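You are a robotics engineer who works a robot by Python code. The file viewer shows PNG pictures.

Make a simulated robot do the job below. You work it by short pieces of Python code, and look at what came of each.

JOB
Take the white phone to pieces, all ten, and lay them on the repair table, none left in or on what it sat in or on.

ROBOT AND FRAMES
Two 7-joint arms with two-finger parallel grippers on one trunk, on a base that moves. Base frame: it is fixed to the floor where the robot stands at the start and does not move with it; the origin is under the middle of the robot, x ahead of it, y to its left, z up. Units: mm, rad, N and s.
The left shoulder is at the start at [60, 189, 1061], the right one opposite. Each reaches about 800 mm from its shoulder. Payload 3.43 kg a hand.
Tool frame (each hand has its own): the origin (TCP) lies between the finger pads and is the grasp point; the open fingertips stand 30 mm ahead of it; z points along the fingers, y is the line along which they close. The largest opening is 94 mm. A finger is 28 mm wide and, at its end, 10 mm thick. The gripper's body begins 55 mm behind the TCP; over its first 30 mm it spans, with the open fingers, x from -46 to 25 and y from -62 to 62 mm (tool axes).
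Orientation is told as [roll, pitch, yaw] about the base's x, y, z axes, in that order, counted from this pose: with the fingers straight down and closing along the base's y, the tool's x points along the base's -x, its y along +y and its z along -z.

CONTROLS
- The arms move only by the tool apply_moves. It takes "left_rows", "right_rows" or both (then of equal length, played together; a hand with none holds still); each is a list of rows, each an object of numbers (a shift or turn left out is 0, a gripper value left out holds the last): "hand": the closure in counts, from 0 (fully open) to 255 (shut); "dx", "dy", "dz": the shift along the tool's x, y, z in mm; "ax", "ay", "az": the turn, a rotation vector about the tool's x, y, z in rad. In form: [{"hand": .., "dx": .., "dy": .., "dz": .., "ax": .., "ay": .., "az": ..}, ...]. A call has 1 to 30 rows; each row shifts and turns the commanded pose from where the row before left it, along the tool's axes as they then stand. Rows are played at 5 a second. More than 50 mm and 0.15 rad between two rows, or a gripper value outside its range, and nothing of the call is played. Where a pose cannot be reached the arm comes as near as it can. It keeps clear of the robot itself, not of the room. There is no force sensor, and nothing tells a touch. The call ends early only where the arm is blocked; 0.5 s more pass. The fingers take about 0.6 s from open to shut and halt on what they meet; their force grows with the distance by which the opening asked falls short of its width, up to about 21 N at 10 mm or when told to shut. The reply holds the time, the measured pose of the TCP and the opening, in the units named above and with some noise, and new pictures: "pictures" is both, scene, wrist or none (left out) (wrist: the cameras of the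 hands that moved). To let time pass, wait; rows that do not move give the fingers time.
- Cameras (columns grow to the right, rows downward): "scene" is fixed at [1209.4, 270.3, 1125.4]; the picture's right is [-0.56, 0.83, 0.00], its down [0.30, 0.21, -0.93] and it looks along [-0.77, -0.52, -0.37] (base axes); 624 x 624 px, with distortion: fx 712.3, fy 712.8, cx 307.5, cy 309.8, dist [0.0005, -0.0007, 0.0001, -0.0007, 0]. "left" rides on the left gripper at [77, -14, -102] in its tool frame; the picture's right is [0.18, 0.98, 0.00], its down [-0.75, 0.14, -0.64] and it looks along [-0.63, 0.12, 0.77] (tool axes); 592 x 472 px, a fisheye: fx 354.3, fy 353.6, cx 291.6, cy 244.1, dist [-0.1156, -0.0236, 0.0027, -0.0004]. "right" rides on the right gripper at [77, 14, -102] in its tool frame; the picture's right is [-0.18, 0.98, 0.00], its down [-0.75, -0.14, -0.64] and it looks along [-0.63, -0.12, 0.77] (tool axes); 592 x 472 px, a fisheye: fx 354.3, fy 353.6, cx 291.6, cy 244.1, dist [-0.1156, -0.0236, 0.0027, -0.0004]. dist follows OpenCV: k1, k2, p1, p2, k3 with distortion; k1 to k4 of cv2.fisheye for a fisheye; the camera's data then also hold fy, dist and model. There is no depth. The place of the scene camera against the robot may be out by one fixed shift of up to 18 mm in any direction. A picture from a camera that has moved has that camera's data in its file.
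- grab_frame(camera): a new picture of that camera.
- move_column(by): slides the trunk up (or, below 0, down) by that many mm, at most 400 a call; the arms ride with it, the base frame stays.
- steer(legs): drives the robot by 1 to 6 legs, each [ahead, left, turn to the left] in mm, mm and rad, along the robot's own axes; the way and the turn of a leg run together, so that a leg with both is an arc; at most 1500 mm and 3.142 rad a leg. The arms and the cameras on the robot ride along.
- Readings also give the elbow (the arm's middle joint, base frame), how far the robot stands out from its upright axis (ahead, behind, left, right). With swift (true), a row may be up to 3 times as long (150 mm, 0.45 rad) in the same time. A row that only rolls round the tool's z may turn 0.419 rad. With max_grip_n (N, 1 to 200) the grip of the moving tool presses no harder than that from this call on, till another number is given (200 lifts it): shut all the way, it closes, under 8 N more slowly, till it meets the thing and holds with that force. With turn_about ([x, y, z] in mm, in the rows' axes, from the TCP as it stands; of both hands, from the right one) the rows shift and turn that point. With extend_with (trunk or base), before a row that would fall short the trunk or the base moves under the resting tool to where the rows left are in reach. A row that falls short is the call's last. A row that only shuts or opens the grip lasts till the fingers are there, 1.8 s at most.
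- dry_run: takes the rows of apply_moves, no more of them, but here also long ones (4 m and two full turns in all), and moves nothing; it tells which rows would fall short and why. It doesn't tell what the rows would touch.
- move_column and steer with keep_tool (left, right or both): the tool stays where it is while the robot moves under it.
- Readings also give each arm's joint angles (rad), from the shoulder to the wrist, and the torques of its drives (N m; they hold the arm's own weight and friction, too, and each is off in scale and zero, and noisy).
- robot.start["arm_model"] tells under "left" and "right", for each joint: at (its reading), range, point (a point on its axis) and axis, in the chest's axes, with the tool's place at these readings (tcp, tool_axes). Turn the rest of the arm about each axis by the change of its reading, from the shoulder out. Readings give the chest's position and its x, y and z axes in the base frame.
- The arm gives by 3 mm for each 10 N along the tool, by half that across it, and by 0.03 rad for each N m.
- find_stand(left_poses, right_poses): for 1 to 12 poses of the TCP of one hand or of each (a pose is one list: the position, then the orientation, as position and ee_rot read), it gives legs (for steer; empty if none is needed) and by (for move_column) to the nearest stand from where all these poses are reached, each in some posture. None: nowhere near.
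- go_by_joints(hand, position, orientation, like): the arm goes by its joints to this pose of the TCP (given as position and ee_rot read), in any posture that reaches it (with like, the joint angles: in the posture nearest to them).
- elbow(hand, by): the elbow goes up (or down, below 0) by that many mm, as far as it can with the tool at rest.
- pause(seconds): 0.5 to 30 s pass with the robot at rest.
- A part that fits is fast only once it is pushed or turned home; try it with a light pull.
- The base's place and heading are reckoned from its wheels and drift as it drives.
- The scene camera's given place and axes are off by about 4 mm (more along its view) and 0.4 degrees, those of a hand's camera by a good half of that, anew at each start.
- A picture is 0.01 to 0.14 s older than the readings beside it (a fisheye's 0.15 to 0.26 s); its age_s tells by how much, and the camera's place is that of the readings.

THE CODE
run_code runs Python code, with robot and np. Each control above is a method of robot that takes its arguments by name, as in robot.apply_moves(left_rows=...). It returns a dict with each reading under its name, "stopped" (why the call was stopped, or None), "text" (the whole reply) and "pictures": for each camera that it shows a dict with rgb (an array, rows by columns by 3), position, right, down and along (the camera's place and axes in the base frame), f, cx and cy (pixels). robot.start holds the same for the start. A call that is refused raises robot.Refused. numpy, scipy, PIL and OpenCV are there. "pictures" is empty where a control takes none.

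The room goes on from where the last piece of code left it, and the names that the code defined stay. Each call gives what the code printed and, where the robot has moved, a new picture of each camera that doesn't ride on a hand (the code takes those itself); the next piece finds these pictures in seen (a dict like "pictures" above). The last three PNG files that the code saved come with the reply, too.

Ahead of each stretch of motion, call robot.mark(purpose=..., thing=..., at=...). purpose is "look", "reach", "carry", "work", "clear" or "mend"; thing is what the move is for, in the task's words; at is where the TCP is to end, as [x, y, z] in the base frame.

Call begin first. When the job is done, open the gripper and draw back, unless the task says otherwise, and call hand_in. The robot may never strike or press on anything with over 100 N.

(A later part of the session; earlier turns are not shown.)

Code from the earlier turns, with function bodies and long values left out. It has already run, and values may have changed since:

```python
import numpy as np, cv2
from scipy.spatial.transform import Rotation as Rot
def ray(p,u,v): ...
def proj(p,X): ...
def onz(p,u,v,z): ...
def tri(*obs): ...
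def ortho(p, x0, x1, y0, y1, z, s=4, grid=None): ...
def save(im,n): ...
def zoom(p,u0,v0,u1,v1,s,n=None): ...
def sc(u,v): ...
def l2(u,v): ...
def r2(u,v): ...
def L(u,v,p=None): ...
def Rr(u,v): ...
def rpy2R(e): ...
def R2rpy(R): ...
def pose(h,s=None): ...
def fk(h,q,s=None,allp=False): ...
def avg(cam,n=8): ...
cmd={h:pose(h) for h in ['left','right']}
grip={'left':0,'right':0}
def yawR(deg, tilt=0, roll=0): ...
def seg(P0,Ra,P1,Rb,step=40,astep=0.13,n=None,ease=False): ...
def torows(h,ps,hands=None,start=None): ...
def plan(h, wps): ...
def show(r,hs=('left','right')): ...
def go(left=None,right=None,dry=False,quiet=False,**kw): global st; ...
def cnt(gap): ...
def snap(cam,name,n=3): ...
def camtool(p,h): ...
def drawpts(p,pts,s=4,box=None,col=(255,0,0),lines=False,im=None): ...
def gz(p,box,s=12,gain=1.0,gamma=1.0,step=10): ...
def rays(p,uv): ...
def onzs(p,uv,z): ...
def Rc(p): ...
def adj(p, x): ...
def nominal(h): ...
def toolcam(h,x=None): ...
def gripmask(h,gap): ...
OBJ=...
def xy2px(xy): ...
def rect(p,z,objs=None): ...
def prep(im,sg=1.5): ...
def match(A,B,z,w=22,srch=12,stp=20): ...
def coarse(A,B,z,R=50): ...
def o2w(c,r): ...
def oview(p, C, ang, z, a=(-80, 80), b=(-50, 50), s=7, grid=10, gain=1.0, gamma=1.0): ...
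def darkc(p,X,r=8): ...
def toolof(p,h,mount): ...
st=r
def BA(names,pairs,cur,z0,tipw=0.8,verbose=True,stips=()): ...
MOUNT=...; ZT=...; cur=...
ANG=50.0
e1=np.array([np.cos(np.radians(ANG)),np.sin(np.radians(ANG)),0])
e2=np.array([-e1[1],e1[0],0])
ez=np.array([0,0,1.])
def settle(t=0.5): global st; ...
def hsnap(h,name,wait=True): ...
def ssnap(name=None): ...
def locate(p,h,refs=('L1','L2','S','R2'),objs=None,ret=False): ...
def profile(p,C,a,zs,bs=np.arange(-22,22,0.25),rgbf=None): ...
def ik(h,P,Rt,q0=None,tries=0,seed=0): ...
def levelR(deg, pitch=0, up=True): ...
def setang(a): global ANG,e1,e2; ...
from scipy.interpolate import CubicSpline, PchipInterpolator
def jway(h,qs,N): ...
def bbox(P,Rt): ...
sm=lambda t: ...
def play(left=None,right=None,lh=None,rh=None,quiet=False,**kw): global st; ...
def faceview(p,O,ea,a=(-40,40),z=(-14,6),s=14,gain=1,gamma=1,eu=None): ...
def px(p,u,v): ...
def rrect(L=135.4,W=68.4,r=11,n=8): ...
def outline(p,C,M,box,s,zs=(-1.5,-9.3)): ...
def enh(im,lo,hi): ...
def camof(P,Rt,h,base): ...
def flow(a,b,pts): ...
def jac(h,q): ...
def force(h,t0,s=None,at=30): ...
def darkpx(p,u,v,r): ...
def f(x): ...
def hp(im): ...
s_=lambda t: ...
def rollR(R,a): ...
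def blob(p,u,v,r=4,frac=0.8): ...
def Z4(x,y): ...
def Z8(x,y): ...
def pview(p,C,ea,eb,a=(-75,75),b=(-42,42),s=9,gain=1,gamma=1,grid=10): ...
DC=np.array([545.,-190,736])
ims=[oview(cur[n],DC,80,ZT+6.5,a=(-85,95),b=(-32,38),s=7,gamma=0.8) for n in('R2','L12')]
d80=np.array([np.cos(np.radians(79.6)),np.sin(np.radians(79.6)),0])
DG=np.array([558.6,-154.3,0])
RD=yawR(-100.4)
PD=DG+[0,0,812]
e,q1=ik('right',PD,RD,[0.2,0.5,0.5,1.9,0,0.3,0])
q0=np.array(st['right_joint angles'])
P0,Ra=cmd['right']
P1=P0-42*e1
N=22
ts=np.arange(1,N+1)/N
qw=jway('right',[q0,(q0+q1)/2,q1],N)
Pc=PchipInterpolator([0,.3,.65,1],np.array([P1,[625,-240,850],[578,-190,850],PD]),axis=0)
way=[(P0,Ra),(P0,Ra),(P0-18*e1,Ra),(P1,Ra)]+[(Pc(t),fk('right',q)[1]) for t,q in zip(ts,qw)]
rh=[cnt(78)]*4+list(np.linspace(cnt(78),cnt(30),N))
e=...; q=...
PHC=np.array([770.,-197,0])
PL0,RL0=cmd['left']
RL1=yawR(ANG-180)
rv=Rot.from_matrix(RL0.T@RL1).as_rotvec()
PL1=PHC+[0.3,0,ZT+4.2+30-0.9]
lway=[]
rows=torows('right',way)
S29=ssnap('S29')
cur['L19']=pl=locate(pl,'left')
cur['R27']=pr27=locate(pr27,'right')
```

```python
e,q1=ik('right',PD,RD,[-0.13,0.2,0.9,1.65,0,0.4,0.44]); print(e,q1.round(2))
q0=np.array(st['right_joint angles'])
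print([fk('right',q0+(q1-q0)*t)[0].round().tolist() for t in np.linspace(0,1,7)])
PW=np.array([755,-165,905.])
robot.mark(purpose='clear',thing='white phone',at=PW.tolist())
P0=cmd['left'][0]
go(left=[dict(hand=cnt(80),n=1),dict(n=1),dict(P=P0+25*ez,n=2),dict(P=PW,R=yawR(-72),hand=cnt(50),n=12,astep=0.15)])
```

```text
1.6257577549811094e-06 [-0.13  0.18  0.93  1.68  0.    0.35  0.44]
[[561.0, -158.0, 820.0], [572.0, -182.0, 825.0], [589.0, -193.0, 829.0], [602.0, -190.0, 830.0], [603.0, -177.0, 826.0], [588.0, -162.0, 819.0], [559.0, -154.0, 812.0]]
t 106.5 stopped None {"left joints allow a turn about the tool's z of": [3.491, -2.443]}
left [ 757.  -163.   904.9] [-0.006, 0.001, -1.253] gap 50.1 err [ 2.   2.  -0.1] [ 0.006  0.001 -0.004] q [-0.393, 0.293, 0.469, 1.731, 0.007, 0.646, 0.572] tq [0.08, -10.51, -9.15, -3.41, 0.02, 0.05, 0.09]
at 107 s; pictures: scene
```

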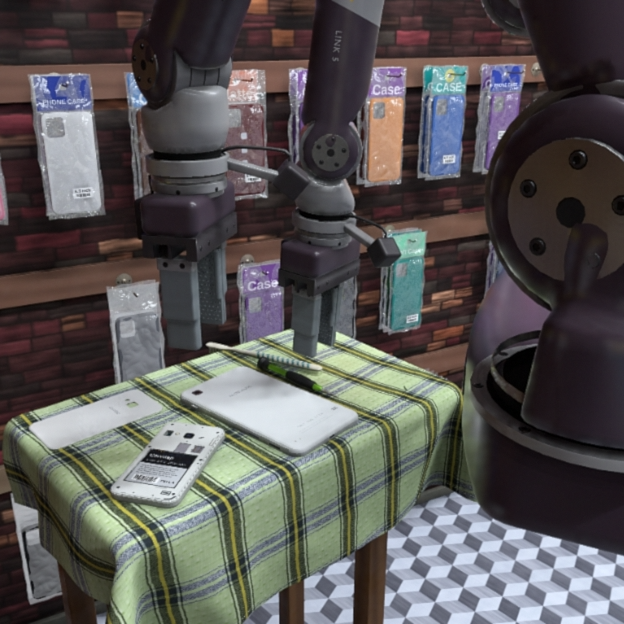

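```python
def byjoints(h,P,Rt,like):
    global st
    r=robot.go_by_joints(hand=h,position=[float(x) for x in P],orientation=[float(x) for x in R2rpy(Rt)],like=[float(x) for x in like])
    st=r; cmd[h]=(np.array(P,float),Rt); show(r,[h]); return r
PD2=DG+[0,0,800]
robot.mark(purpose='mend',thing='screwdriver',at=PD2.tolist())
byjoints('right',PD2,RD,q1)
go(right=[dict(P=DG+[0,0,778],hand=cnt(17),n=3,ease=True)],max_grip_n=21)
pr=hsnap('right','R28'); cur['R28']=pr=locate(pr,'right'); pl=hsnap('left','L20',False); cur['L20']=pl=locate(pl,'left')
zoom(pr,180,0,420,300,4,'a.png')
save(oview(pr,DC,80,ZT+5.7,a=(-85,95),b=(-32,38),s=7,gamma=0.8),'b.png')
PRt,RRt=toolof(pr,'right',MOUNT['right']); tipc=PRt+30*RRt[:,2]; e80=np.array([np.cos(np.radians(80)),np.sin(np.radians(80)),0]); f80=np.array([-e80[1],e80[0],0])
print((tipc-DC)@e80,(tipc-DC)@f80,tipc[2])
```

```text
t 109.7 stopped None {}
right [ 558.  -155.9  801.6] [-0.001, 0.005, -1.751] gap 30.0 err [-0.6 -1.6  1.6] [ 0.001  0.005 -0.001] q [-0.124, 0.449, 0.398, 2.042, 0.01, 0.255, 0.428] tq [-0.3, -6.8, -6.31, -2.45, 0.0, 0.05, 0.04]
t 110.8 stopped None {"right joints allow a turn about the tool's z of": [2.443, -3.316]}
right [ 558.8 -154.4  777.8] [-0.002, 0.002, -1.752] gap 16.8 err [ 0.2 -0.1 -0.2] [ 0.002  0.002 -0.   ] q [-0.127, 0.531, 0.44, 2.0, -0.021, 0.173, 0.461] tq [0.33, -7.38, -6.06, -1.96, 0.13, -0.1, -0.02]
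located 285 res 0.11 corr [ 0.  -1.9 -1. ] TCP [ 557.96 -154.14  777.54] -cmd [-0.64  0.16 -0.46] [-0.0015  0.0018  0.0039]
located 46 res 0.08 corr [ 1.3 -0.1 -0.7] TCP [ 757.45 -163.29  904.16] -cmd [ 2.45  1.71 -0.84] [0.     0.0073 0.001 ]
37.51399650960287 -6.49254905389389 747.5402089976084
at 111 s; pictures: scene, a.png, b.png
```

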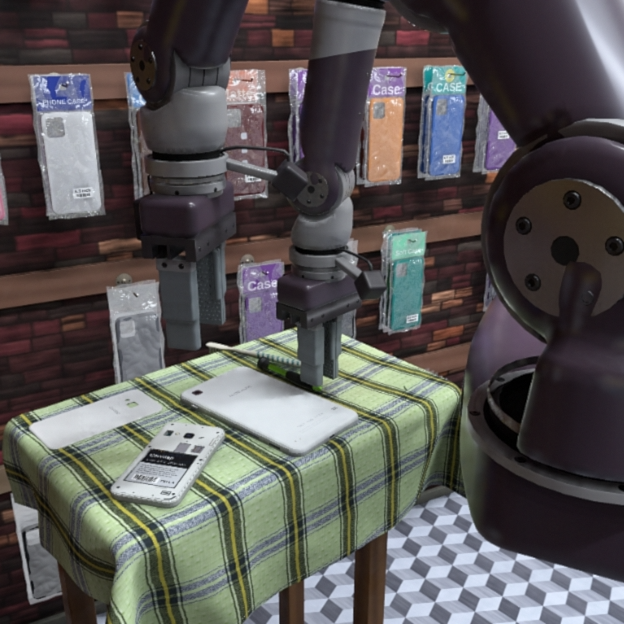

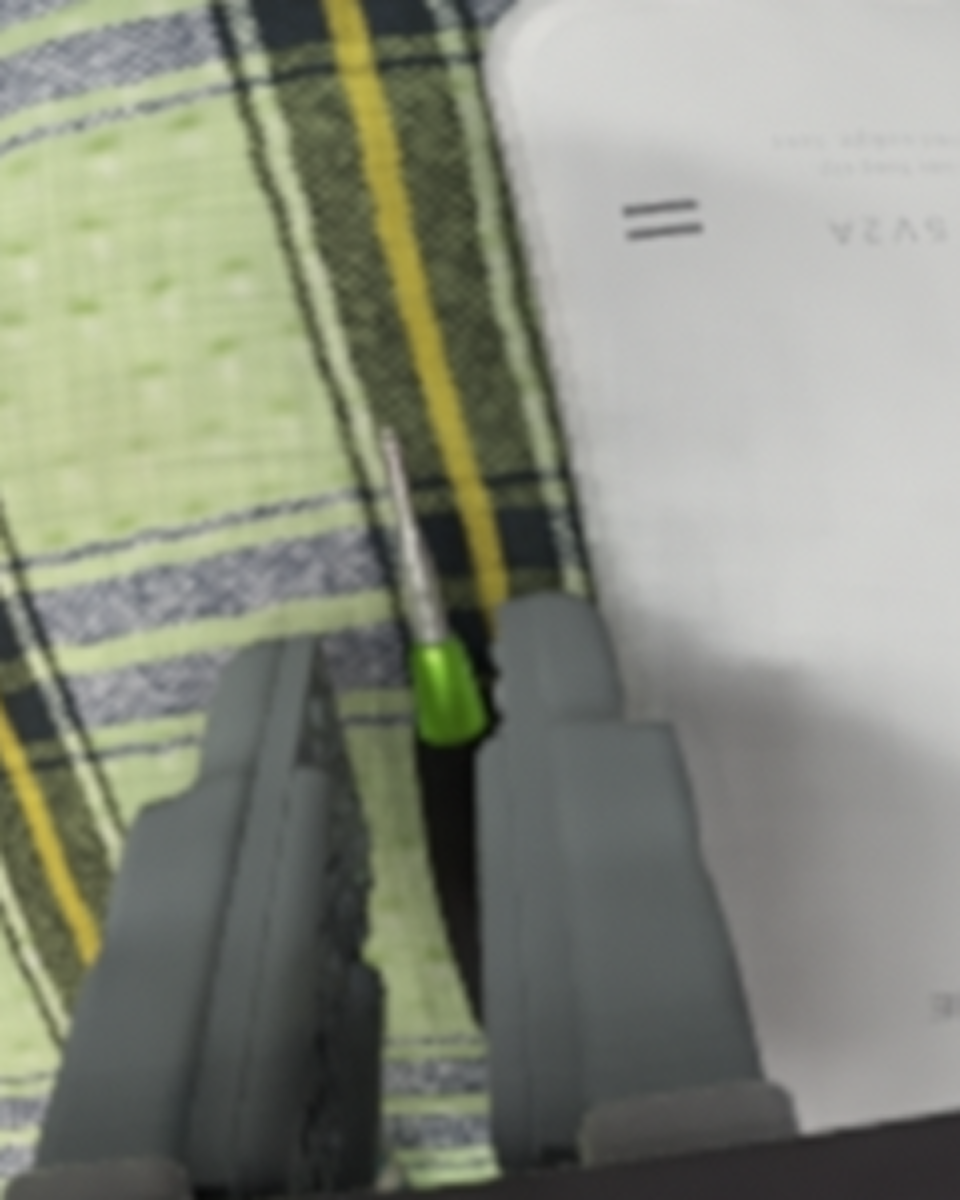

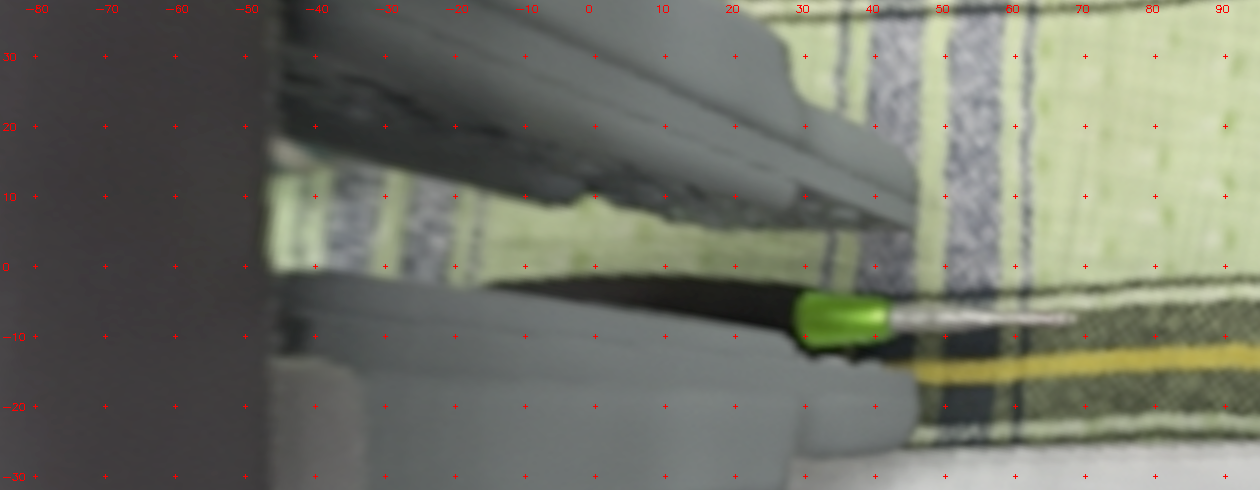

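```python
print(cmd)
print(grip)
print(st.keys())
show(st)
print(list(cur.keys()))
print(OBJ)
```

```text
{'left': (array([ 755., -165.,  905.]), array([[-3.09016994e-01,  9.51056516e-01, -2.81070509e-18],
       [ 9.51056516e-01,  3.09016994e-01, -2.28785623e-18],
       [-3.38012585e-18,  1.30732493e-18, -1.00000000e+00]])), 'right': (array([ 558.6, -154.3,  778. ]), array([[ 0.18051915,  0.98357147,  0.        ],
       [ 0.98357147, -0.18051915,  0.        ],
       [ 0.        ,  0.        , -1.        ]]))}
{'left': 119.36170212765958, 'right': np.float64(208.88297872340425)}
dict_keys(['stopped', 'text', 'clock', 'left_position', 'left_ee_rot', 'left_finger_gap', 'left_joint angles', 'left_joint torques', 'left_elbow', 'right_position', 'right_ee_rot', 'right_finger_gap', 'right_joint angles', 'right_joint torques', 'right_elbow', 'trunk travel left (down, up)', 'robot x, y, heading', 'stands out', 'chest position', 'chest axes', 'pictures'])
t 111.3 stopped None {}
left [ 757.1 -163.4  904.7] [-0.006, 0.002, -1.253] gap 50.1 err [ 2.1  1.6 -0.3] [ 0.006  0.002 -0.004] q [-0.391, 0.572, -0.136, 2.075, 0.009, 0.627, 0.567] tq [0.12, -11.43, -7.44, -3.07, 0.02, 0.0, 0.08]
right [ 558.7 -154.5  777.9] [-0.002, 0.0, -1.752] gap 16.8 err [ 0.1 -0.2 -0.1] [ 0.002 -0.    -0.   ] q [-0.127, 0.531, 0.44, 2.0, -0.021, 0.171, 0.461] tq [0.03, -7.53, -6.01, -1.91, 0.03, -0.03, 0.06]
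['L1', 'L2', 'R1', 'R2', 'S', 'L3c', 'L4', 'S4', 'R3', 'L5', 'S5', 'R4', 'S6', 'R5', 'S7', 'L6', 'R6', 'S8', 'R7', 'S9', 'L7', 'R8', 'S10', 'L8', 'S11', 'R9', 'L9', 'S12', 'R10', 'S13', 'R11', 'R12', 'S14', 'R13', 'S15', 'L10', 'R14', 'S16', 'L11', 'R15', 'S17', 'R16', 'S18', 'R17', 'S19', 'R18', 'S20', 'L12', 'R19', 'S21', 'L13', 'R20', 'S22', 'R21', 'R22', 'S23', 'L14', 'R23', 'S24', 'L15', 'S25', 'L16', 'S26', 'R24', 'L17', 'S27', 'R25', 'L18', 'S28', 'R26', 'L19', 'R27', 'S29', 'R28', 'L20']
{'phone': array([[ 828., -232.],
       [ 776., -184.],
       [ 686., -287.],
       [ 740., -335.]]), 'tablet': array([[ 695.,  -85.],
       [ 672., -283.],
       [ 553., -270.],
       [ 578.,  -72.]]), 'tools': array([[ 570., -110.],
       [ 545., -265.],
       [ 535., -365.],
       [ 505., -365.],
       [ 495., -170.],
       [ 545., -110.]]), 'cover': array([[ 690., -272.],
       [ 828., -312.],
       [ 806., -390.],
       [ 668., -350.]]), 'phone2': array([[ 713.57559361, -256.34042773],
       [ 689.47226805, -182.15801946],
       [ 826.42440639, -137.65957227],
       [ 850.52773195, -211.84198054]])}
at 111 s; pictures: none, as the robot has not moved
```

```python
from PIL import Image
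Image.fromarray(cur['R28']['rgb'].astype(np.uint8)).resize((1184,944),Image.LANCZOS).save('a.png')
Image.fromarray(cur['L20']['rgb'].astype(np.uint8)).resize((1184,944),Image.LANCZOS).save('b.png')
p=ssnap('S30')
Image.fromarray(cur['S30']['rgb'].astype(np.uint8)).resize((1248,1248),Image.LANCZOS).save('c.png')
```

```text
at 111 s; pictures: a.png, b.png, c.png
```

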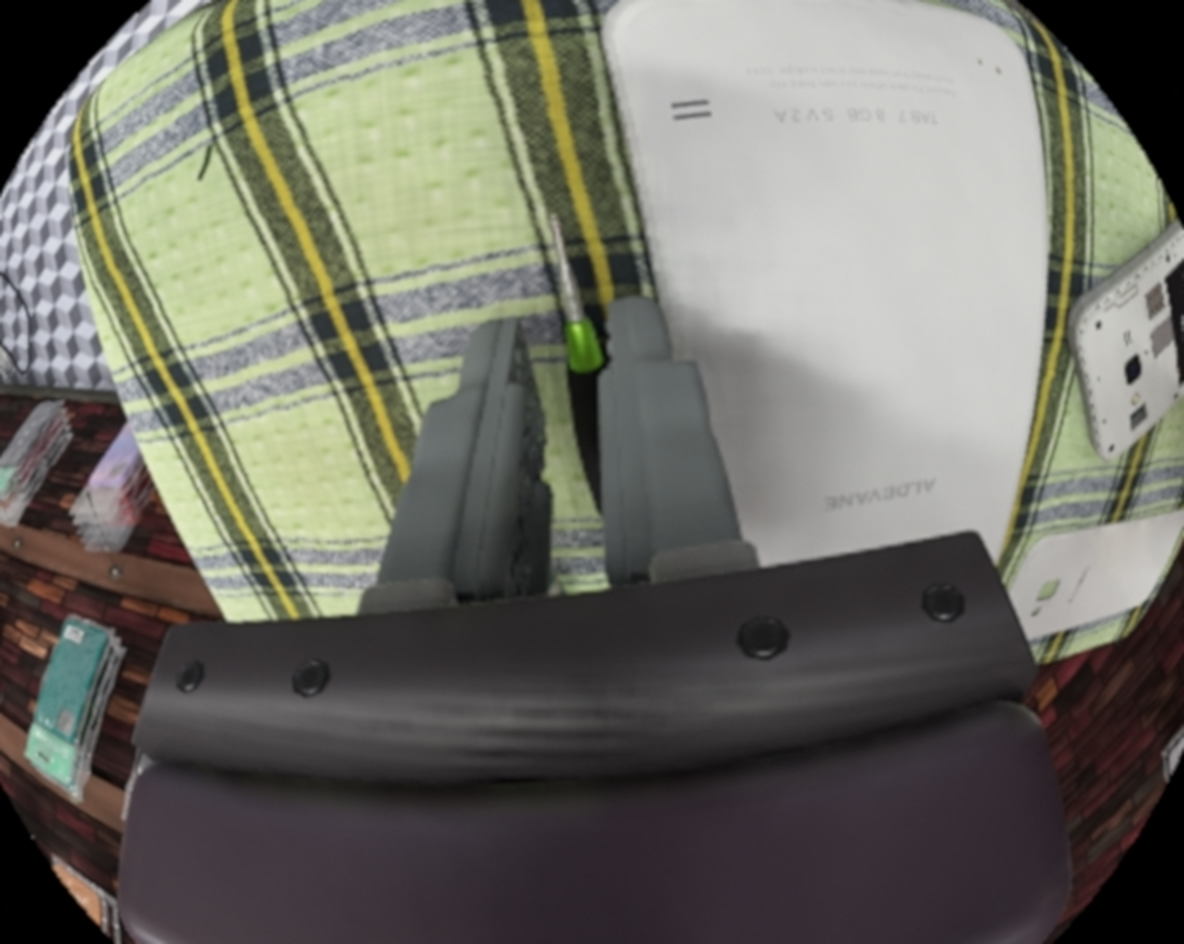

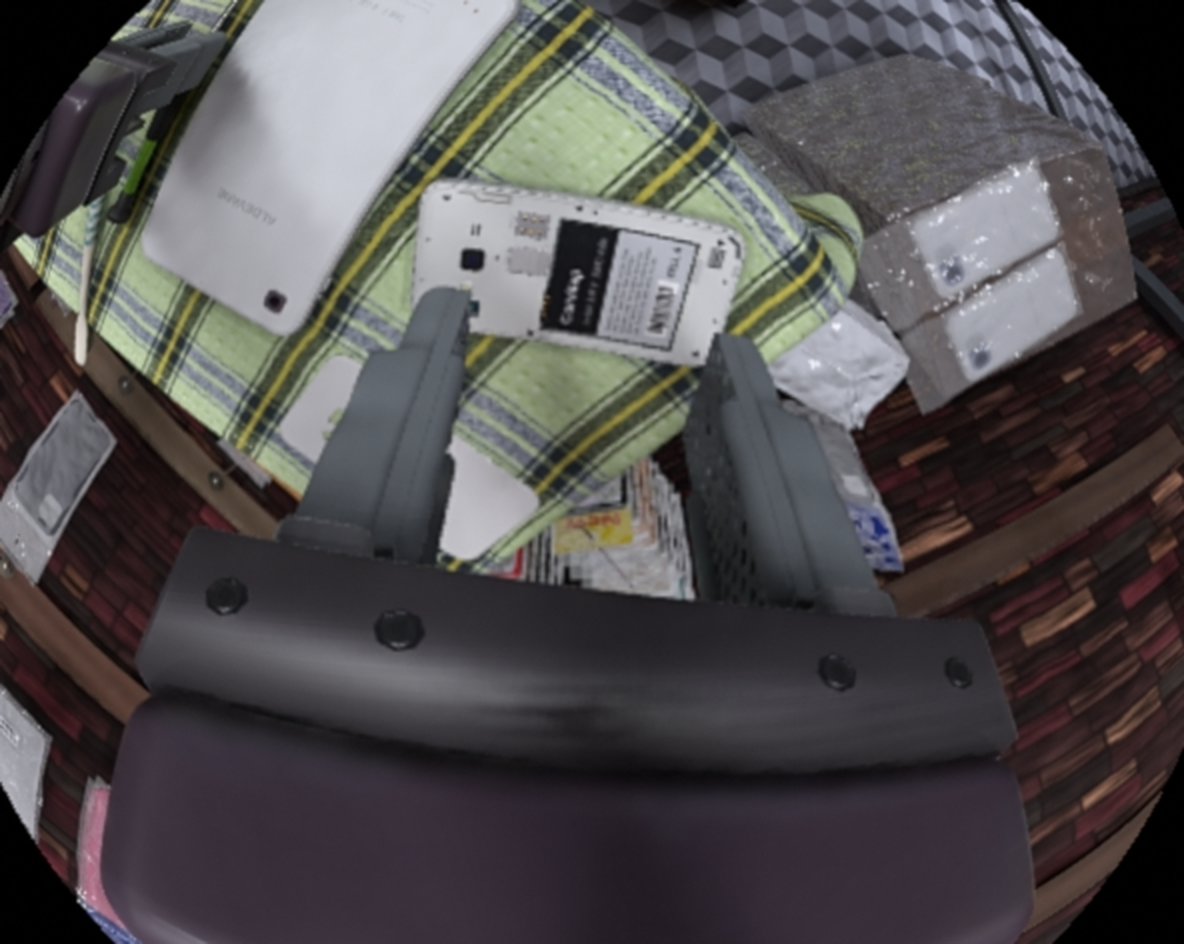

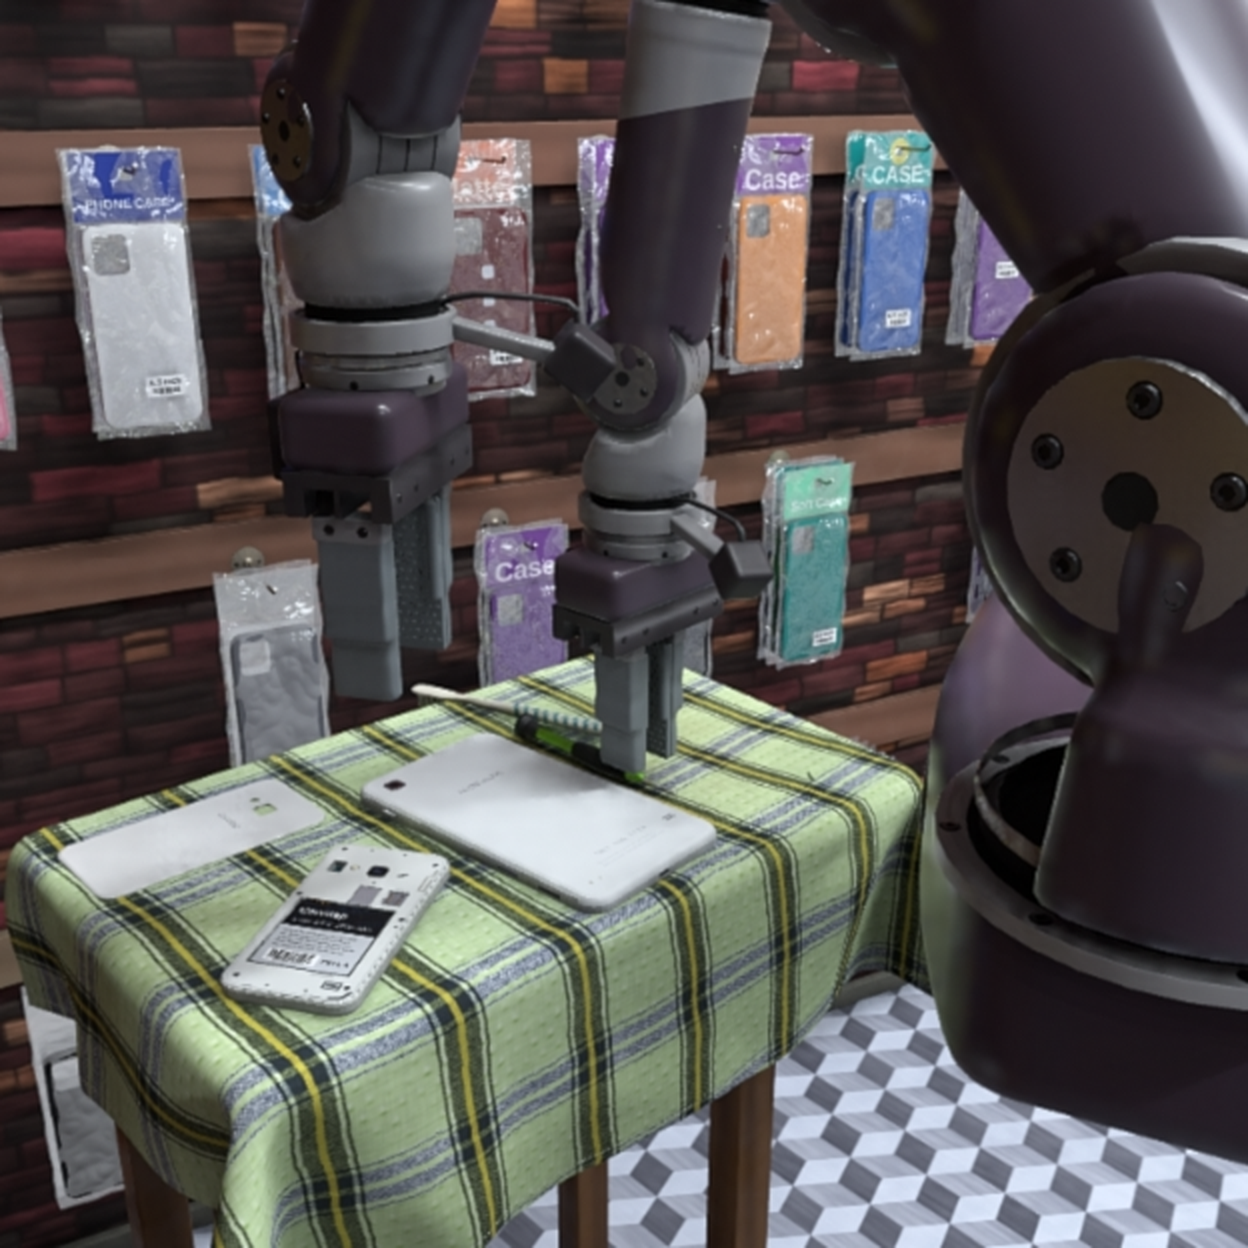

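```python
P=cmd['right'][0]+[0,0,-16.3]
robot.mark(purpose='reach',thing='screwdriver',at=[float(x) for x in P])
tq0=np.array(st['right_joint torques'])
go(right=[dict(P=P,n=3,ease=True),dict(n=1),dict(hand=255,n=1)],max_grip_n=21)
p=hsnap('right','R29'); show(st,['right']); print(force('right',tq0))
cur['R29']=locate(p,'right')
ssnap('S31')
save(zoom(cur['R29'],220,80,380,320,5),'a.png')
save(zoom(cur['S31'],230,320,380,420,8),'b.png')
```

```text
t 112.7 stopped None {"right joints allow a turn about the tool's z of": [2.618, -3.491]}
right [ 557.3 -155.9  761.8] [-0.002, 0.002, -1.752] gap 9.5 err [-1.3 -1.6  0.1] [ 0.002  0.002 -0.   ] q [-0.127, 0.576, 0.456, 1.972, -0.023, 0.141, 0.461] tq [0.0, -7.81, -5.96, -1.82, -0.01, -0.13, 0.06]
t 113.2 stopped None {}
right [ 557.3 -155.9  761.8] [-0.002, 0.002, -1.752] gap 9.5 err [-1.3 -1.6  0.1] [ 0.002  0.002 -0.   ] q [-0.127, 0.576, 0.456, 1.972, -0.023, 0.141, 0.463] tq [-0.02, -7.53, -6.09, -1.9, 0.05, -0.09, 0.04]
[ 0.2 -0.1 -0.1]
located 259 res 0.11 corr [-0.8 -0.3 -0.6] TCP [ 557.92 -155.    762.02] -cmd [-0.68 -0.7   0.32] [0.0004 0.0003 0.0036]
at 113 s; pictures: scene, a.png, b.png
```

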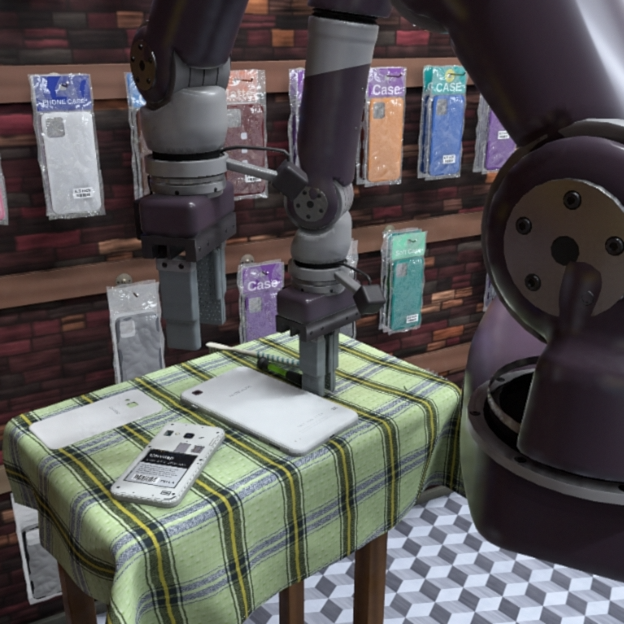

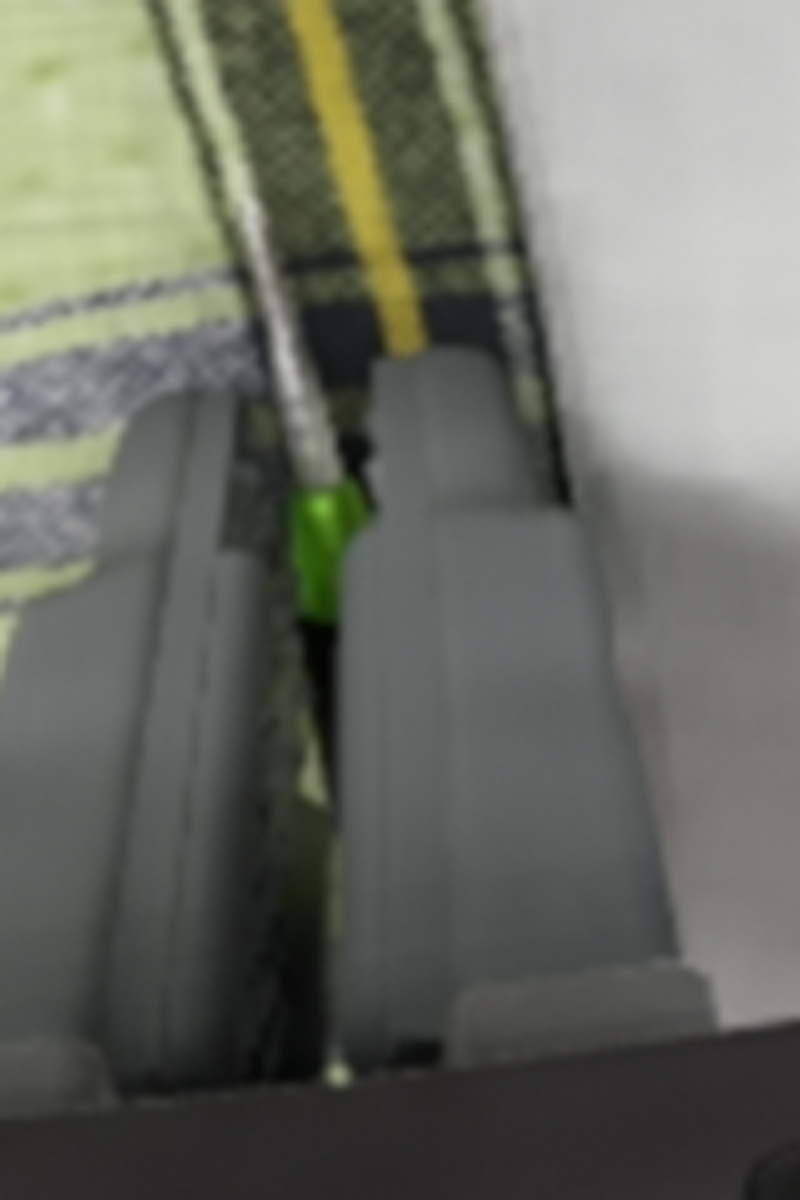

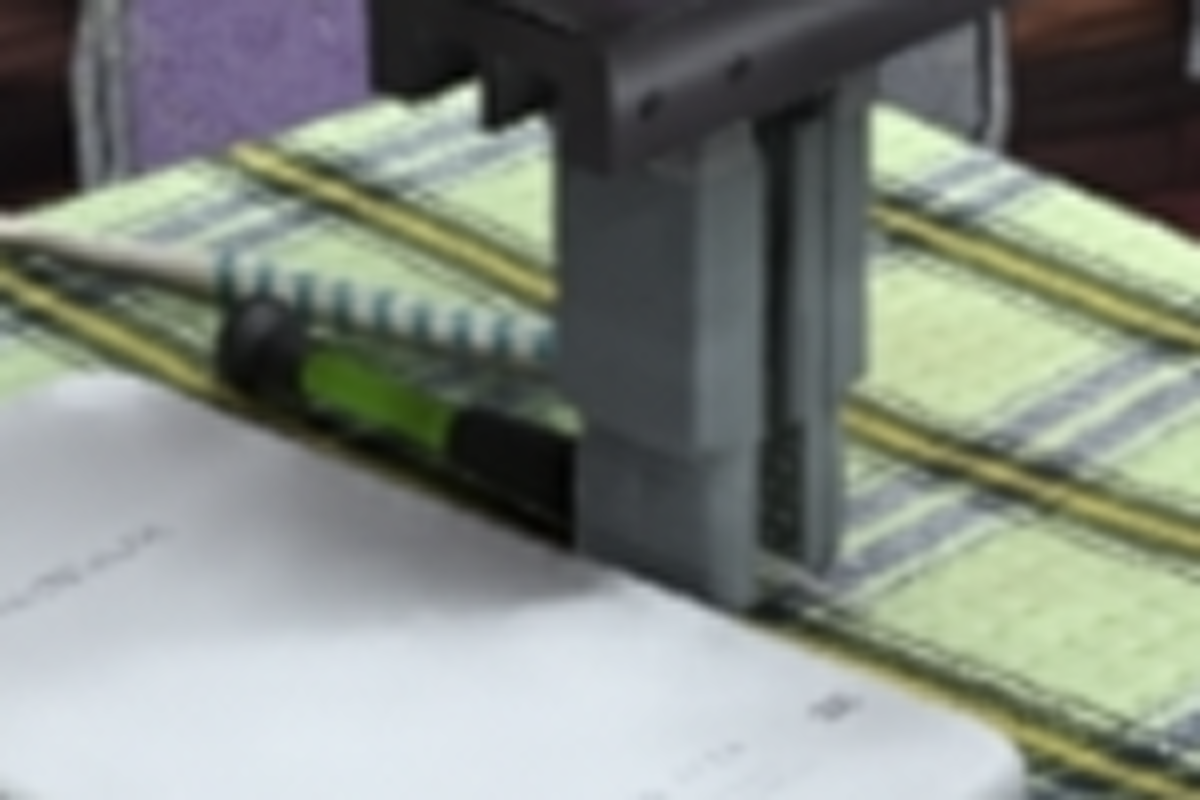

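```python
PICK=(cmd['right'][0].copy(),cmd['right'][1].copy()); QPICK=np.array(st['right_joint angles']); PICKTRUE=toolof(cur['R29'],'right',MOUNT['right'])
RH=levelR(18,up=False); H=np.array([690,-150,868.]); PH=H-26.5*e1
e,qH=ik('right',PH,RH,[-0.1,0.6,0.6,1.9,-1.8,-1.7,0.45]); print(e,qH.round(2))
def handpts(P,R):
    b=[[x,y,z] for x in(-46,25) for y in(-62,62) for z in(-55,-130)]+[[x,y,30] for x in(-14,14) for y in(-15,15)]+[[105,14,-102],[90,14,-80],[31,0,26.5],[-101,0,26.5]]
    return np.array(b)@R.T+P
for zl in (830,860):
    P1=PICK[0].copy(); P1[2]=zl
    e,q1=ik('right',P1,PICK[1],QPICK); print(zl,e,q1.round(2))
    for t in np.linspace(0,1,11):
        P,R=fk('right',q1+(qH-q1)*t); hp=handpts(P,R)
        print(round(t,1),P.round(),'cam',hp[12].round(),'tip',hp[14].round(),'cap',hp[15].round(),'minz',hp[:,2].min().round())
print(fk('right',qH,allp=True).round())
print(bbox(*cmd['left']))
```

```text
9.036259498928557e-06 [ 0.16  0.91  0.54  1.51 -1.9  -1.63  0.17]
830 3.914294989217229e-06 [-0.13  0.4   0.37  2.06  0.    0.31  0.44]
0.0 [ 559. -154.  830.] cam [591. -54. 932.] tip [ 564. -124.  804.] cap [ 540. -254.  803.] minz 800.0
0.1 [ 556. -203.  819.] cam [568. -82. 901.] tip [ 557. -178.  788.] cap [ 557. -308.  812.] minz 787.0
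0.2 [ 565. -246.  814.] cam [ 550. -112.  873.] tip [ 562. -226.  778.] cap [ 586. -348.  824.] minz 778.0
0.3 [ 584. -278.  812.] cam [ 538. -143.  849.] tip [ 579. -265.  774.] cap [ 624. -370.  839.] minz 774.0
0.4 [ 608. -296.  814.] cam [ 533. -170.  829.] tip [ 604. -289.  774.] cap [ 663. -374.  856.] minz 774.0
0.5 [ 635. -300.  818.] cam [ 535. -193.  811.] tip [ 634. -298.  777.] cap [ 700. -360.  874.] minz 777.0
0.6 [ 659. -290.  824.] cam [ 541. -207.  796.] tip [ 663. -291.  783.] cap [ 727. -330.  892.] minz 783.0
0.7 [ 677. -267.  832.] cam [ 549. -213.  783.] tip [ 687. -269.  792.] cap [ 742. -288.  910.] minz 783.0
0.8 [ 685. -234.  842.] cam [ 557. -209.  773.] tip [ 701. -235.  804.] cap [ 741. -240.  930.] minz 773.0
0.9 [ 681. -197.  854.] cam [ 563. -196.  766.] tip [ 702. -194.  819.] cap [ 723. -192.  949.] minz 766.0
1.0 [ 665. -158.  868.] cam [ 563. -176.  763.] tip [ 690. -150.  837.] cap [ 690. -150.  969.] minz 763.0
860 5.072259883126304e-06 [-0.13  0.32  0.33  2.08  0.    0.4   0.44]
0.0 [ 559. -154.  860.] cam [591. -54. 962.] tip [ 564. -124.  834.] cap [ 540. -254.  833.] minz 830.0
0.1 [ 554. -206.  847.] cam [567. -84. 928.] tip [ 554. -180.  815.] cap [ 554. -310.  840.] minz 815.0
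0.2 [ 561. -250.  840.] cam [ 548. -116.  898.] tip [ 557. -231.  804.] cap [ 581. -352.  850.] minz 804.0
0.3 [ 578. -284.  835.] cam [ 535. -148.  871.] tip [ 572. -272.  797.] cap [ 618. -377.  863.] minz 797.0
0.4 [ 602. -304.  833.] cam [ 529. -177.  848.] tip [ 597. -298.  793.] cap [ 658. -382.  875.] minz 793.0
0.5 [ 630. -309.  833.] cam [ 530. -200.  827.] tip [ 628. -308.  793.] cap [ 696. -368.  888.] minz 793.0
0.6 [ 655. -298.  835.] cam [ 537. -215.  808.] tip [ 658. -300.  794.] cap [ 725. -337.  902.] minz 794.0
0.7 [ 675. -274.  839.] cam [ 546. -220.  792.] tip [ 683. -277.  799.] cap [ 742. -293.  917.] minz 792.0
0.8 [ 684. -239.  846.] cam [ 555. -214.  779.] tip [ 699. -241.  808.] cap [ 741. -243.  933.] minz 779.0
0.9 [ 681. -199.  855.] cam [ 562. -199.  769.] tip [ 702. -197.  820.] cap [ 724. -193.  950.] minz 769.0
1.0 [ 665. -158.  868.] cam [ 563. -176.  763.] tip [ 690. -150.  837.] cap [ 690. -150.  969.] minz 763.0
[[ 479.  148.  946.]
 [ 479.  148. 1046.]
 [ 476.   22. 1144.]
 [ 472. -139. 1128.]
 [ 471. -189. 1049.]
 [ 470. -222.  868.]
 [ 536. -200.  868.]
 [ 665. -158.  868.]]
(array([ 688., -228.,  875.]), array([ 828.,  -66., 1035.]))
at 113 s; pictures: none, as the robot has not moved
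```

```python
RL=yawR(-72)
PL0=H+62*e2+28*e1; PL0[2]=921
print(ik('left',PL0,RL)); PLH=H.copy(); PLH[2]=919; print(ik('left',PLH,RL))
P1=PICK[0].copy(); P1[2]=835
robot.mark(purpose='carry',thing='screwdriver',at=[float(x) for x in PH])
go(right=[dict(P=P1,n=6,ease=True)],left=[dict(P=PL0,n=6,ease=True,hand=cnt(36))])
p=hsnap('right','R30'); ssnap('S32')
save(zoom(cur['R30'],220,80,380,320,5),'a.png')
save(zoom(cur['S32'],200,220,400,420,6),'b.png')
```

```text
(np.float64(7.974148316908693e-05), array([-6.40752791e-01,  3.98368009e-01, -9.04251836e-02,  2.25205368e+00,
       -1.03166222e-03,  5.81169988e-01,  8.23281857e-01]))
(np.float64(6.769290885708107e-06), array([-5.71978349e-01,  5.80839534e-01, -1.59071950e-01,  2.02305301e+00,
       -8.34525831e-04,  6.96307882e-01,  7.54285390e-01]))
t 115.1 stopped None {"left joints allow a turn about the tool's z of": [3.84, -2.094], "right joints allow a turn about the tool's z of": [2.443, -3.316]}
left [698.5 -81.9 921.5] [0.002, 0.0, -1.253] gap 36.4 err [1.  0.5 0.5] [-0.002  0.    -0.004] q [-0.641, 0.414, -0.091, 2.269, -0.003, 0.55, 0.827] tq [0.39, -9.4, -6.65, -2.94, 0.11, 0.03, 0.05]
right [ 560.5 -153.8  836.6] [-0.002, 0.002, -1.752] gap 9.5 err [1.9 0.5 1.6] [ 0.002  0.002 -0.   ] q [-0.133, 0.394, 0.386, 2.056, -0.01, 0.307, 0.454] tq [-0.05, -7.16, -6.09, -2.37, 0.04, -0.13, 0.06]
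at 116 s; pictures: scene, a.png, b.png
```

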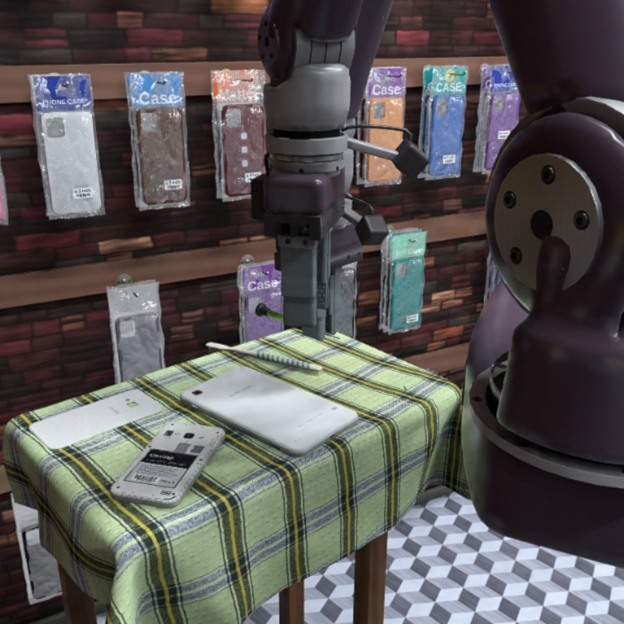

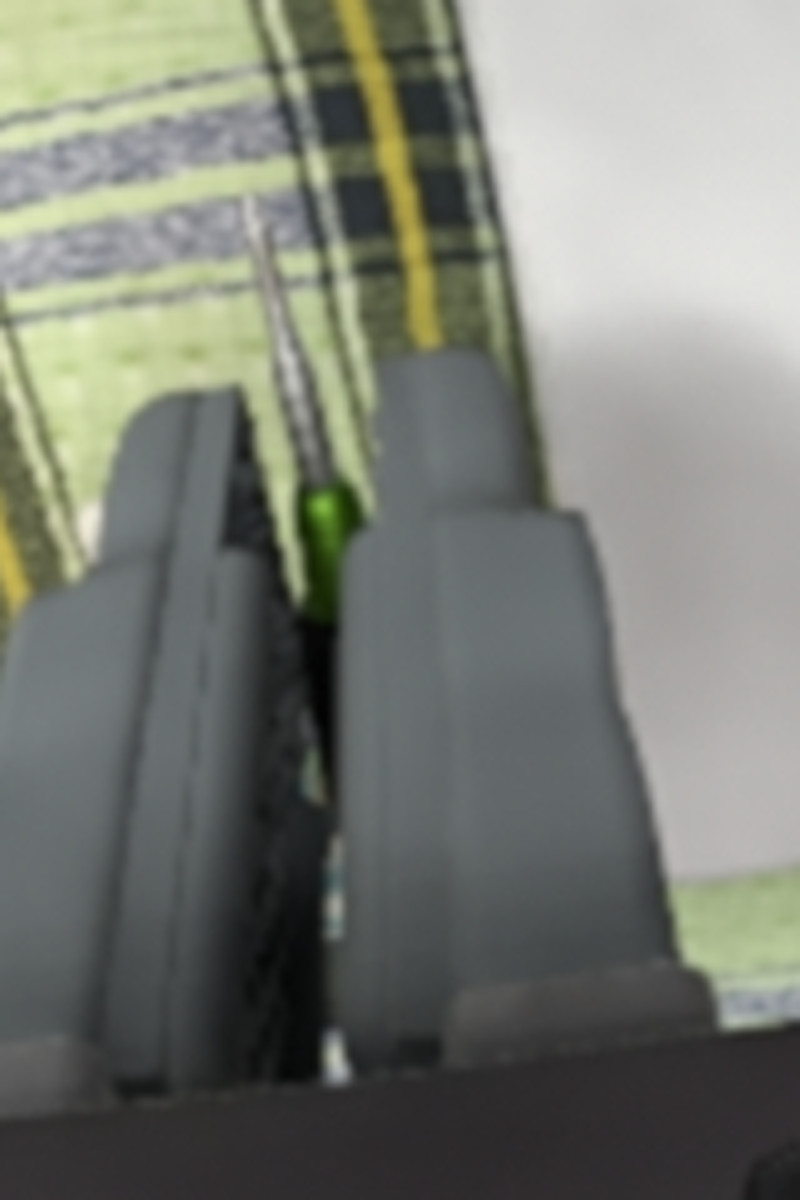

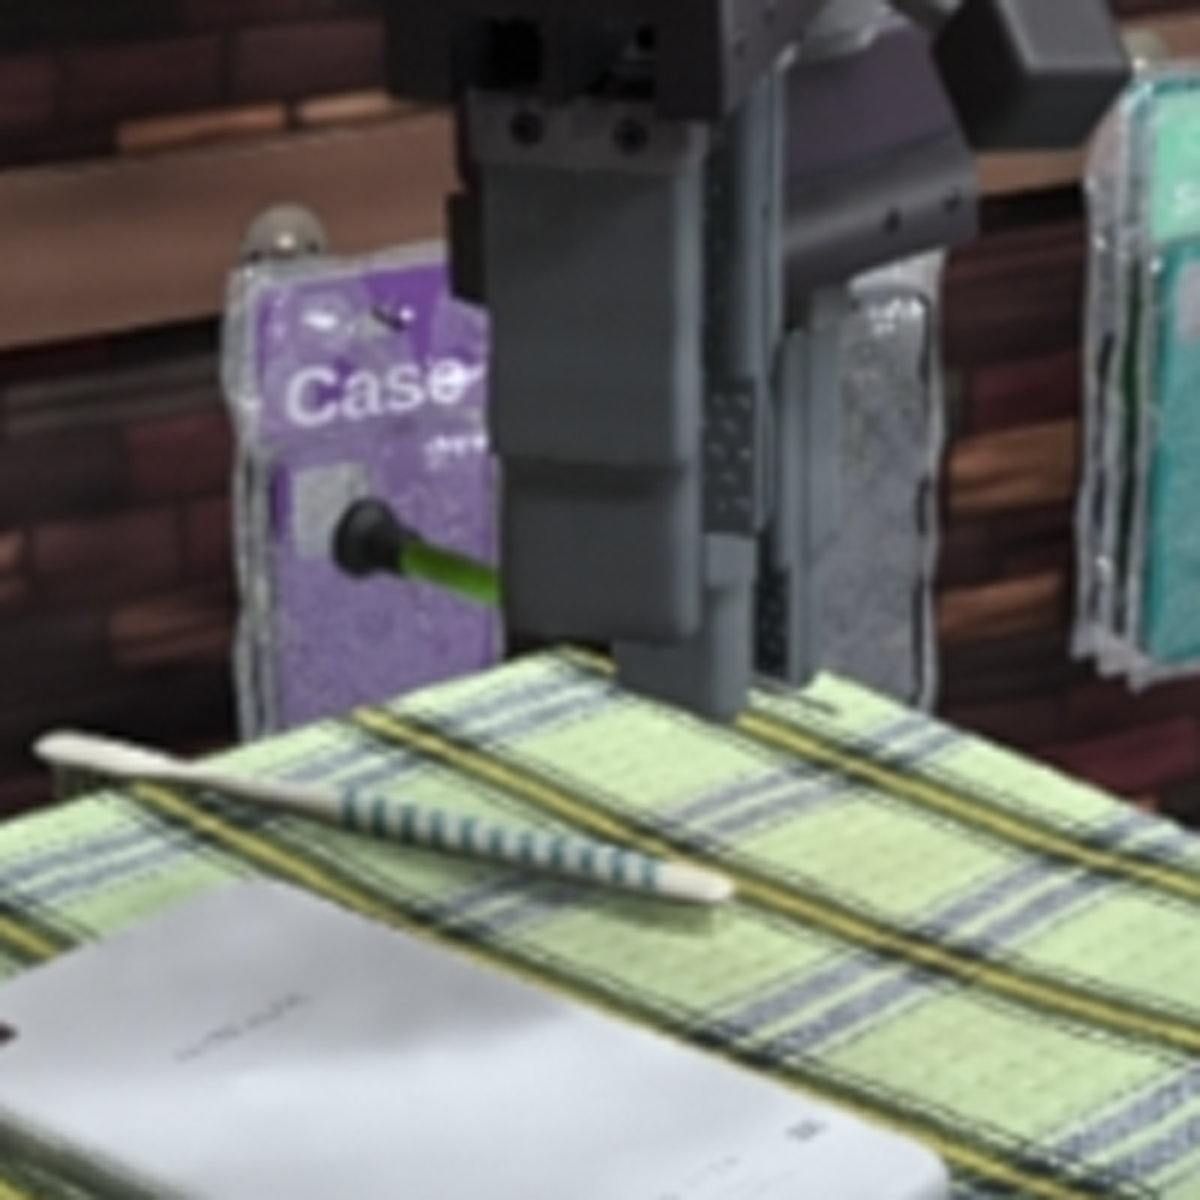

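```python
H=np.array([690,-150,870.]); PH=H-26.5*e1
e,qH=ik('right',PH,RH,qH)
byjoints('right',PH,RH,qH)
p=hsnap('right','R31'); hsnap('left','L21',False); ssnap('S33')
save(zoom(cur['R31'],0,0,592,472,2),'a.png')
save(zoom(cur['L21'],0,0,592,472,2),'b.png')
save(zoom(cur['S33'],180,180,420,420,5),'c.png')
```

```text
code81:3: UserWarning: Gimbal lock detected. Setting third angle to zero since it is not possible to uniquely determine all angles.
  byjoints('right',PH,RH,qH)
Traceback (most recent call last):
  File "code81", line 3, in <module>
    byjoints('right',PH,RH,qH)
    ~~~~~~~~^^^^^^^^^^^^^^^^^^
  File "code73", line 4, in byjoints
    r=robot.go_by_joints(hand=h,position=[float(x) for x in P],orientation=[float(x) for x in R2rpy(Rt)],like=[float(x) for x in like])
Refused: it found no way there; nothing moved
at 116 s; pictures: scene
```

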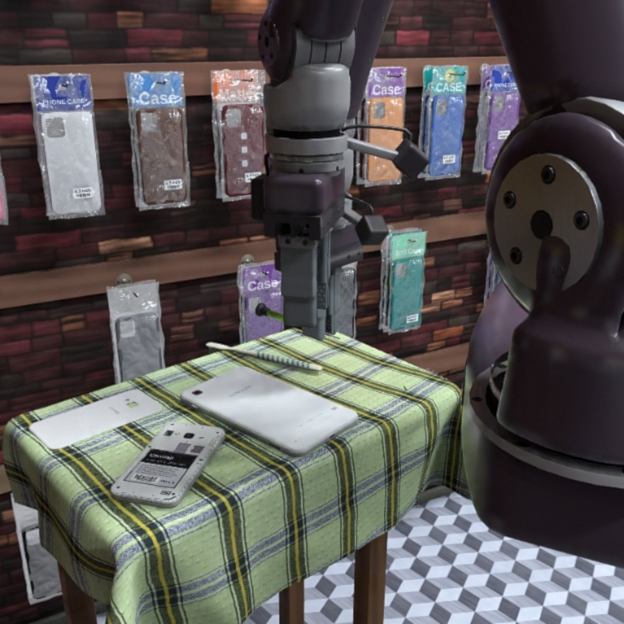

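```python
import warnings; warnings.filterwarnings('ignore')
print(R2rpy(RH), np.abs(rpy2R(R2rpy(RH))-RH).max())
q1=np.array(st['right_joint angles'])
def jpath(h,qs,N,Pend,Rend):
    # poses along a joint path, with the model's errors at both ends blended out
    Q=jway(h,qs,N); P0,R0=fk(h,qs[0]); P1,R1=fk(h,qs[-1]); out=[]
    d0=cmd[h][0]-P0; d1=Pend-P1; r0=Rot.from_matrix(cmd[h][1]@R0.T).as_rotvec(); r1=Rot.from_matrix(Rend@R1.T).as_rotvec()
    for i,q in enumerate(Q):
        t=(i+1)/N; P,R=fk(h,q); out.append((P+d0*(1-t)+d1*t,Rot.from_rotvec(r0*(1-t)+r1*t).as_matrix()@R))
    out[-1]=(np.array(Pend,float),Rend)
    return out
way=jpath('right',[q1,qH],22,PH,RH)
rows=torows('right',way)
print([ (round(np.linalg.norm([r['dx'],r['dy'],r['dz']])),round(np.linalg.norm([r['ax'],r['ay'],r['az']]),2)) for r in rows])
print(robot.dry_run(right_rows=rows)['text'])
print(robot.dry_run(right_rows=torows('right',[(PH,RH)]))['text'])
```

```text
[ 0.31415927 -1.57079633  0.        ] 3.3306690738754696e-16
[(18, np.float64(0.09)), (19, np.float64(0.1)), (19, np.float64(0.1)), (19, np.float64(0.11)), (19, np.float64(0.12)), (18, np.float64(0.12)), (17, np.float64(0.13)), (16, np.float64(0.13)), (15, np.float64(0.13)), (14, np.float64(0.13)), (14, np.float64(0.13)), (14, np.float64(0.13)), (14, np.float64(0.13)), (15, np.float64(0.13)), (16, np.float64(0.13)), (16, np.float64(0.12)), (17, np.float64(0.12)), (17, np.float64(0.11)), (17, np.float64(0.11)), (17, np.float64(0.1)), (16, np.float64(0.09)), (15, np.float64(0.08))]
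every row is in reach
right hand would fall short: row 1 (row 1: joint 6 at its end (1 is at the shoulder); short by 49.0 mm and 1.065 rad; another posture of the arm reaches the last pose; with extend_with the robot looks for a place from which the rows are in reach)
at 116 s; pictures: scene
```

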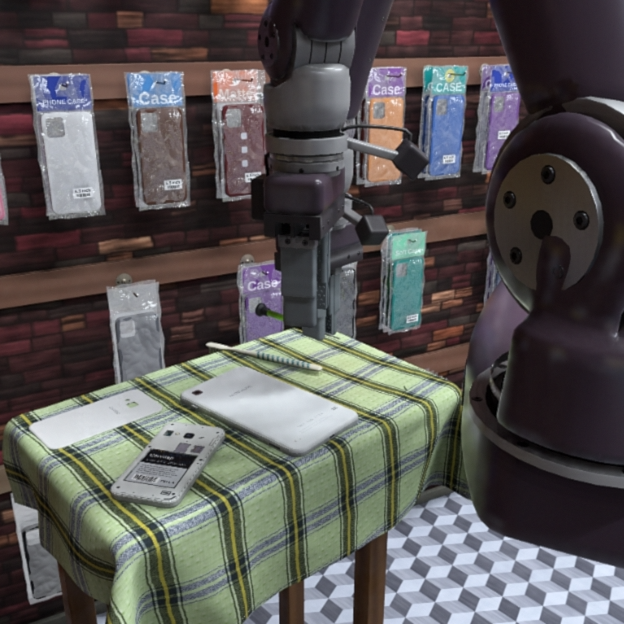

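```python
qm=q1+(qH-q1)*0.42
Pm,Rm_=fk('right',qm); Pm=Pm+np.array([10,30,18.]); e,qm=ik('right',Pm,Rm_,qm); print(Pm.round(),qm.round(2))
for t in np.linspace(0,1,6):
    P,R=fk('right',q1+(qm-q1)*t); hp=handpts(P,R); print(round(t,1),P.round(),'cam',hp[12].round(),'cap',hp[15].round(),'minz',hp[:,2].min().round())
byjoints('right',Pm,Rm_,qm)
qa=np.array(st['right_joint angles'])
way=jpath('right',[qa,qH],14,PH,RH)
for P,R in way[::2]:
    hp=handpts(P,R); print(P.round(),'cam',hp[12].round(),'cap',hp[15].round(),'minz',hp[:,2].min().round())
rows=torows('right',way)
print([ (round(np.linalg.norm([r['dx'],r['dy'],r['dz']])),round(float(np.linalg.norm([r['ax'],r['ay'],r['az']])),2)) for r in rows])
d=robot.dry_run(right_rows=rows)['text']; print(d)
if d.startswith('every') and min(handpts(P,R)[:,2].min() for P,R in way)>760 and qa[5]<-0.3:
    play(right=way)
    p=hsnap('right','R31'); hsnap('left','L21',False); ssnap('S33')
    save(zoom(cur['R31'],0,0,592,472,2),'a.png')
    save(zoom(cur['L21'],0,0,592,472,2),'b.png')
    save(zoom(cur['S33'],180,180,420,420,5),'c.png')
```

```text
[ 625. -267.  837.] [-0.06  0.5   0.5   1.93 -0.71 -0.52  0.27]
0.0 [ 559. -154.  837.] cam [592. -53. 939.] cap [ 541. -253.  810.] minz 807.0
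0.2 [ 559. -188.  830.] cam [574. -69. 916.] cap [ 558. -292.  818.] minz 798.0
0.4 [ 567. -218.  827.] cam [559. -88. 895.] cap [ 583. -321.  830.] minz 792.0
0.6 [ 582. -242.  827.] cam [ 549. -108.  877.] cap [ 614. -340.  845.] minz 790.0
0.8 [ 602. -259.  831.] cam [ 544. -127.  861.] cap [ 648. -347.  862.] minz 792.0
1.0 [ 625. -267.  837.] cam [ 544. -145.  848.] cap [ 683. -341.  881.] minz 797.0
t 117.0 stopped None {}
right [ 624.3 -267.5  837.2] [0.043, -0.694, -0.92] gap 9.5 err [-0.8 -0.5  0.5] [0.    0.003 0.   ] q [-0.058, 0.524, 0.45, 1.957, -0.705, -0.524, 0.264] tq [0.11, -7.91, -6.77, -2.9, 0.09, -1.12, 0.02]
[ 633. -272.  837.] cam [ 544. -155.  841.] cap [ 695. -340.  887.] minz 797.0
[ 653. -277.  840.] cam [ 547. -175.  827.] cap [ 719. -331.  899.] minz 799.0
[ 672. -271.  843.] cam [ 552. -193.  811.] cap [ 740. -308.  914.] minz 803.0
[ 686. -254.  848.] cam [ 559. -202.  796.] cap [ 750. -273.  929.] minz 796.0
[ 691. -227.  854.] cam [ 564. -203.  784.] cap [ 746. -232.  943.] minz 784.0
[ 685. -197.  861.] cam [ 567. -195.  774.] cap [ 728. -193.  956.] minz 774.0
[ 672. -170.  867.] cam [ 565. -183.  767.] cap [ 703. -162.  967.] minz 767.0
[(9, 0.08), (10, 0.09), (10, 0.1), (10, 0.11), (10, 0.12), (11, 0.12), (12, 0.12), (13, 0.12), (15, 0.12), (15, 0.11), (16, 0.11), (16, 0.1), (15, 0.09), (14, 0.08)]
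every row is in reach
t 120.2 stopped None {"right joints allow a turn about the tool's z of": [2.793, -3.316]}
right [ 663.4 -157.   870.4] [-2.751, -1.567, 3.068] gap 9.5 err [-1.4  1.2  0.4] [-0.003 -0.004 -0.001] q [0.159, 0.983, 0.435, 1.578, -1.911, -1.621, 0.136] tq [-0.38, -9.28, -6.22, -1.35, 0.18, -1.78, 0.04]
at 121 s; pictures: scene, a.png, b.png, c.png
```

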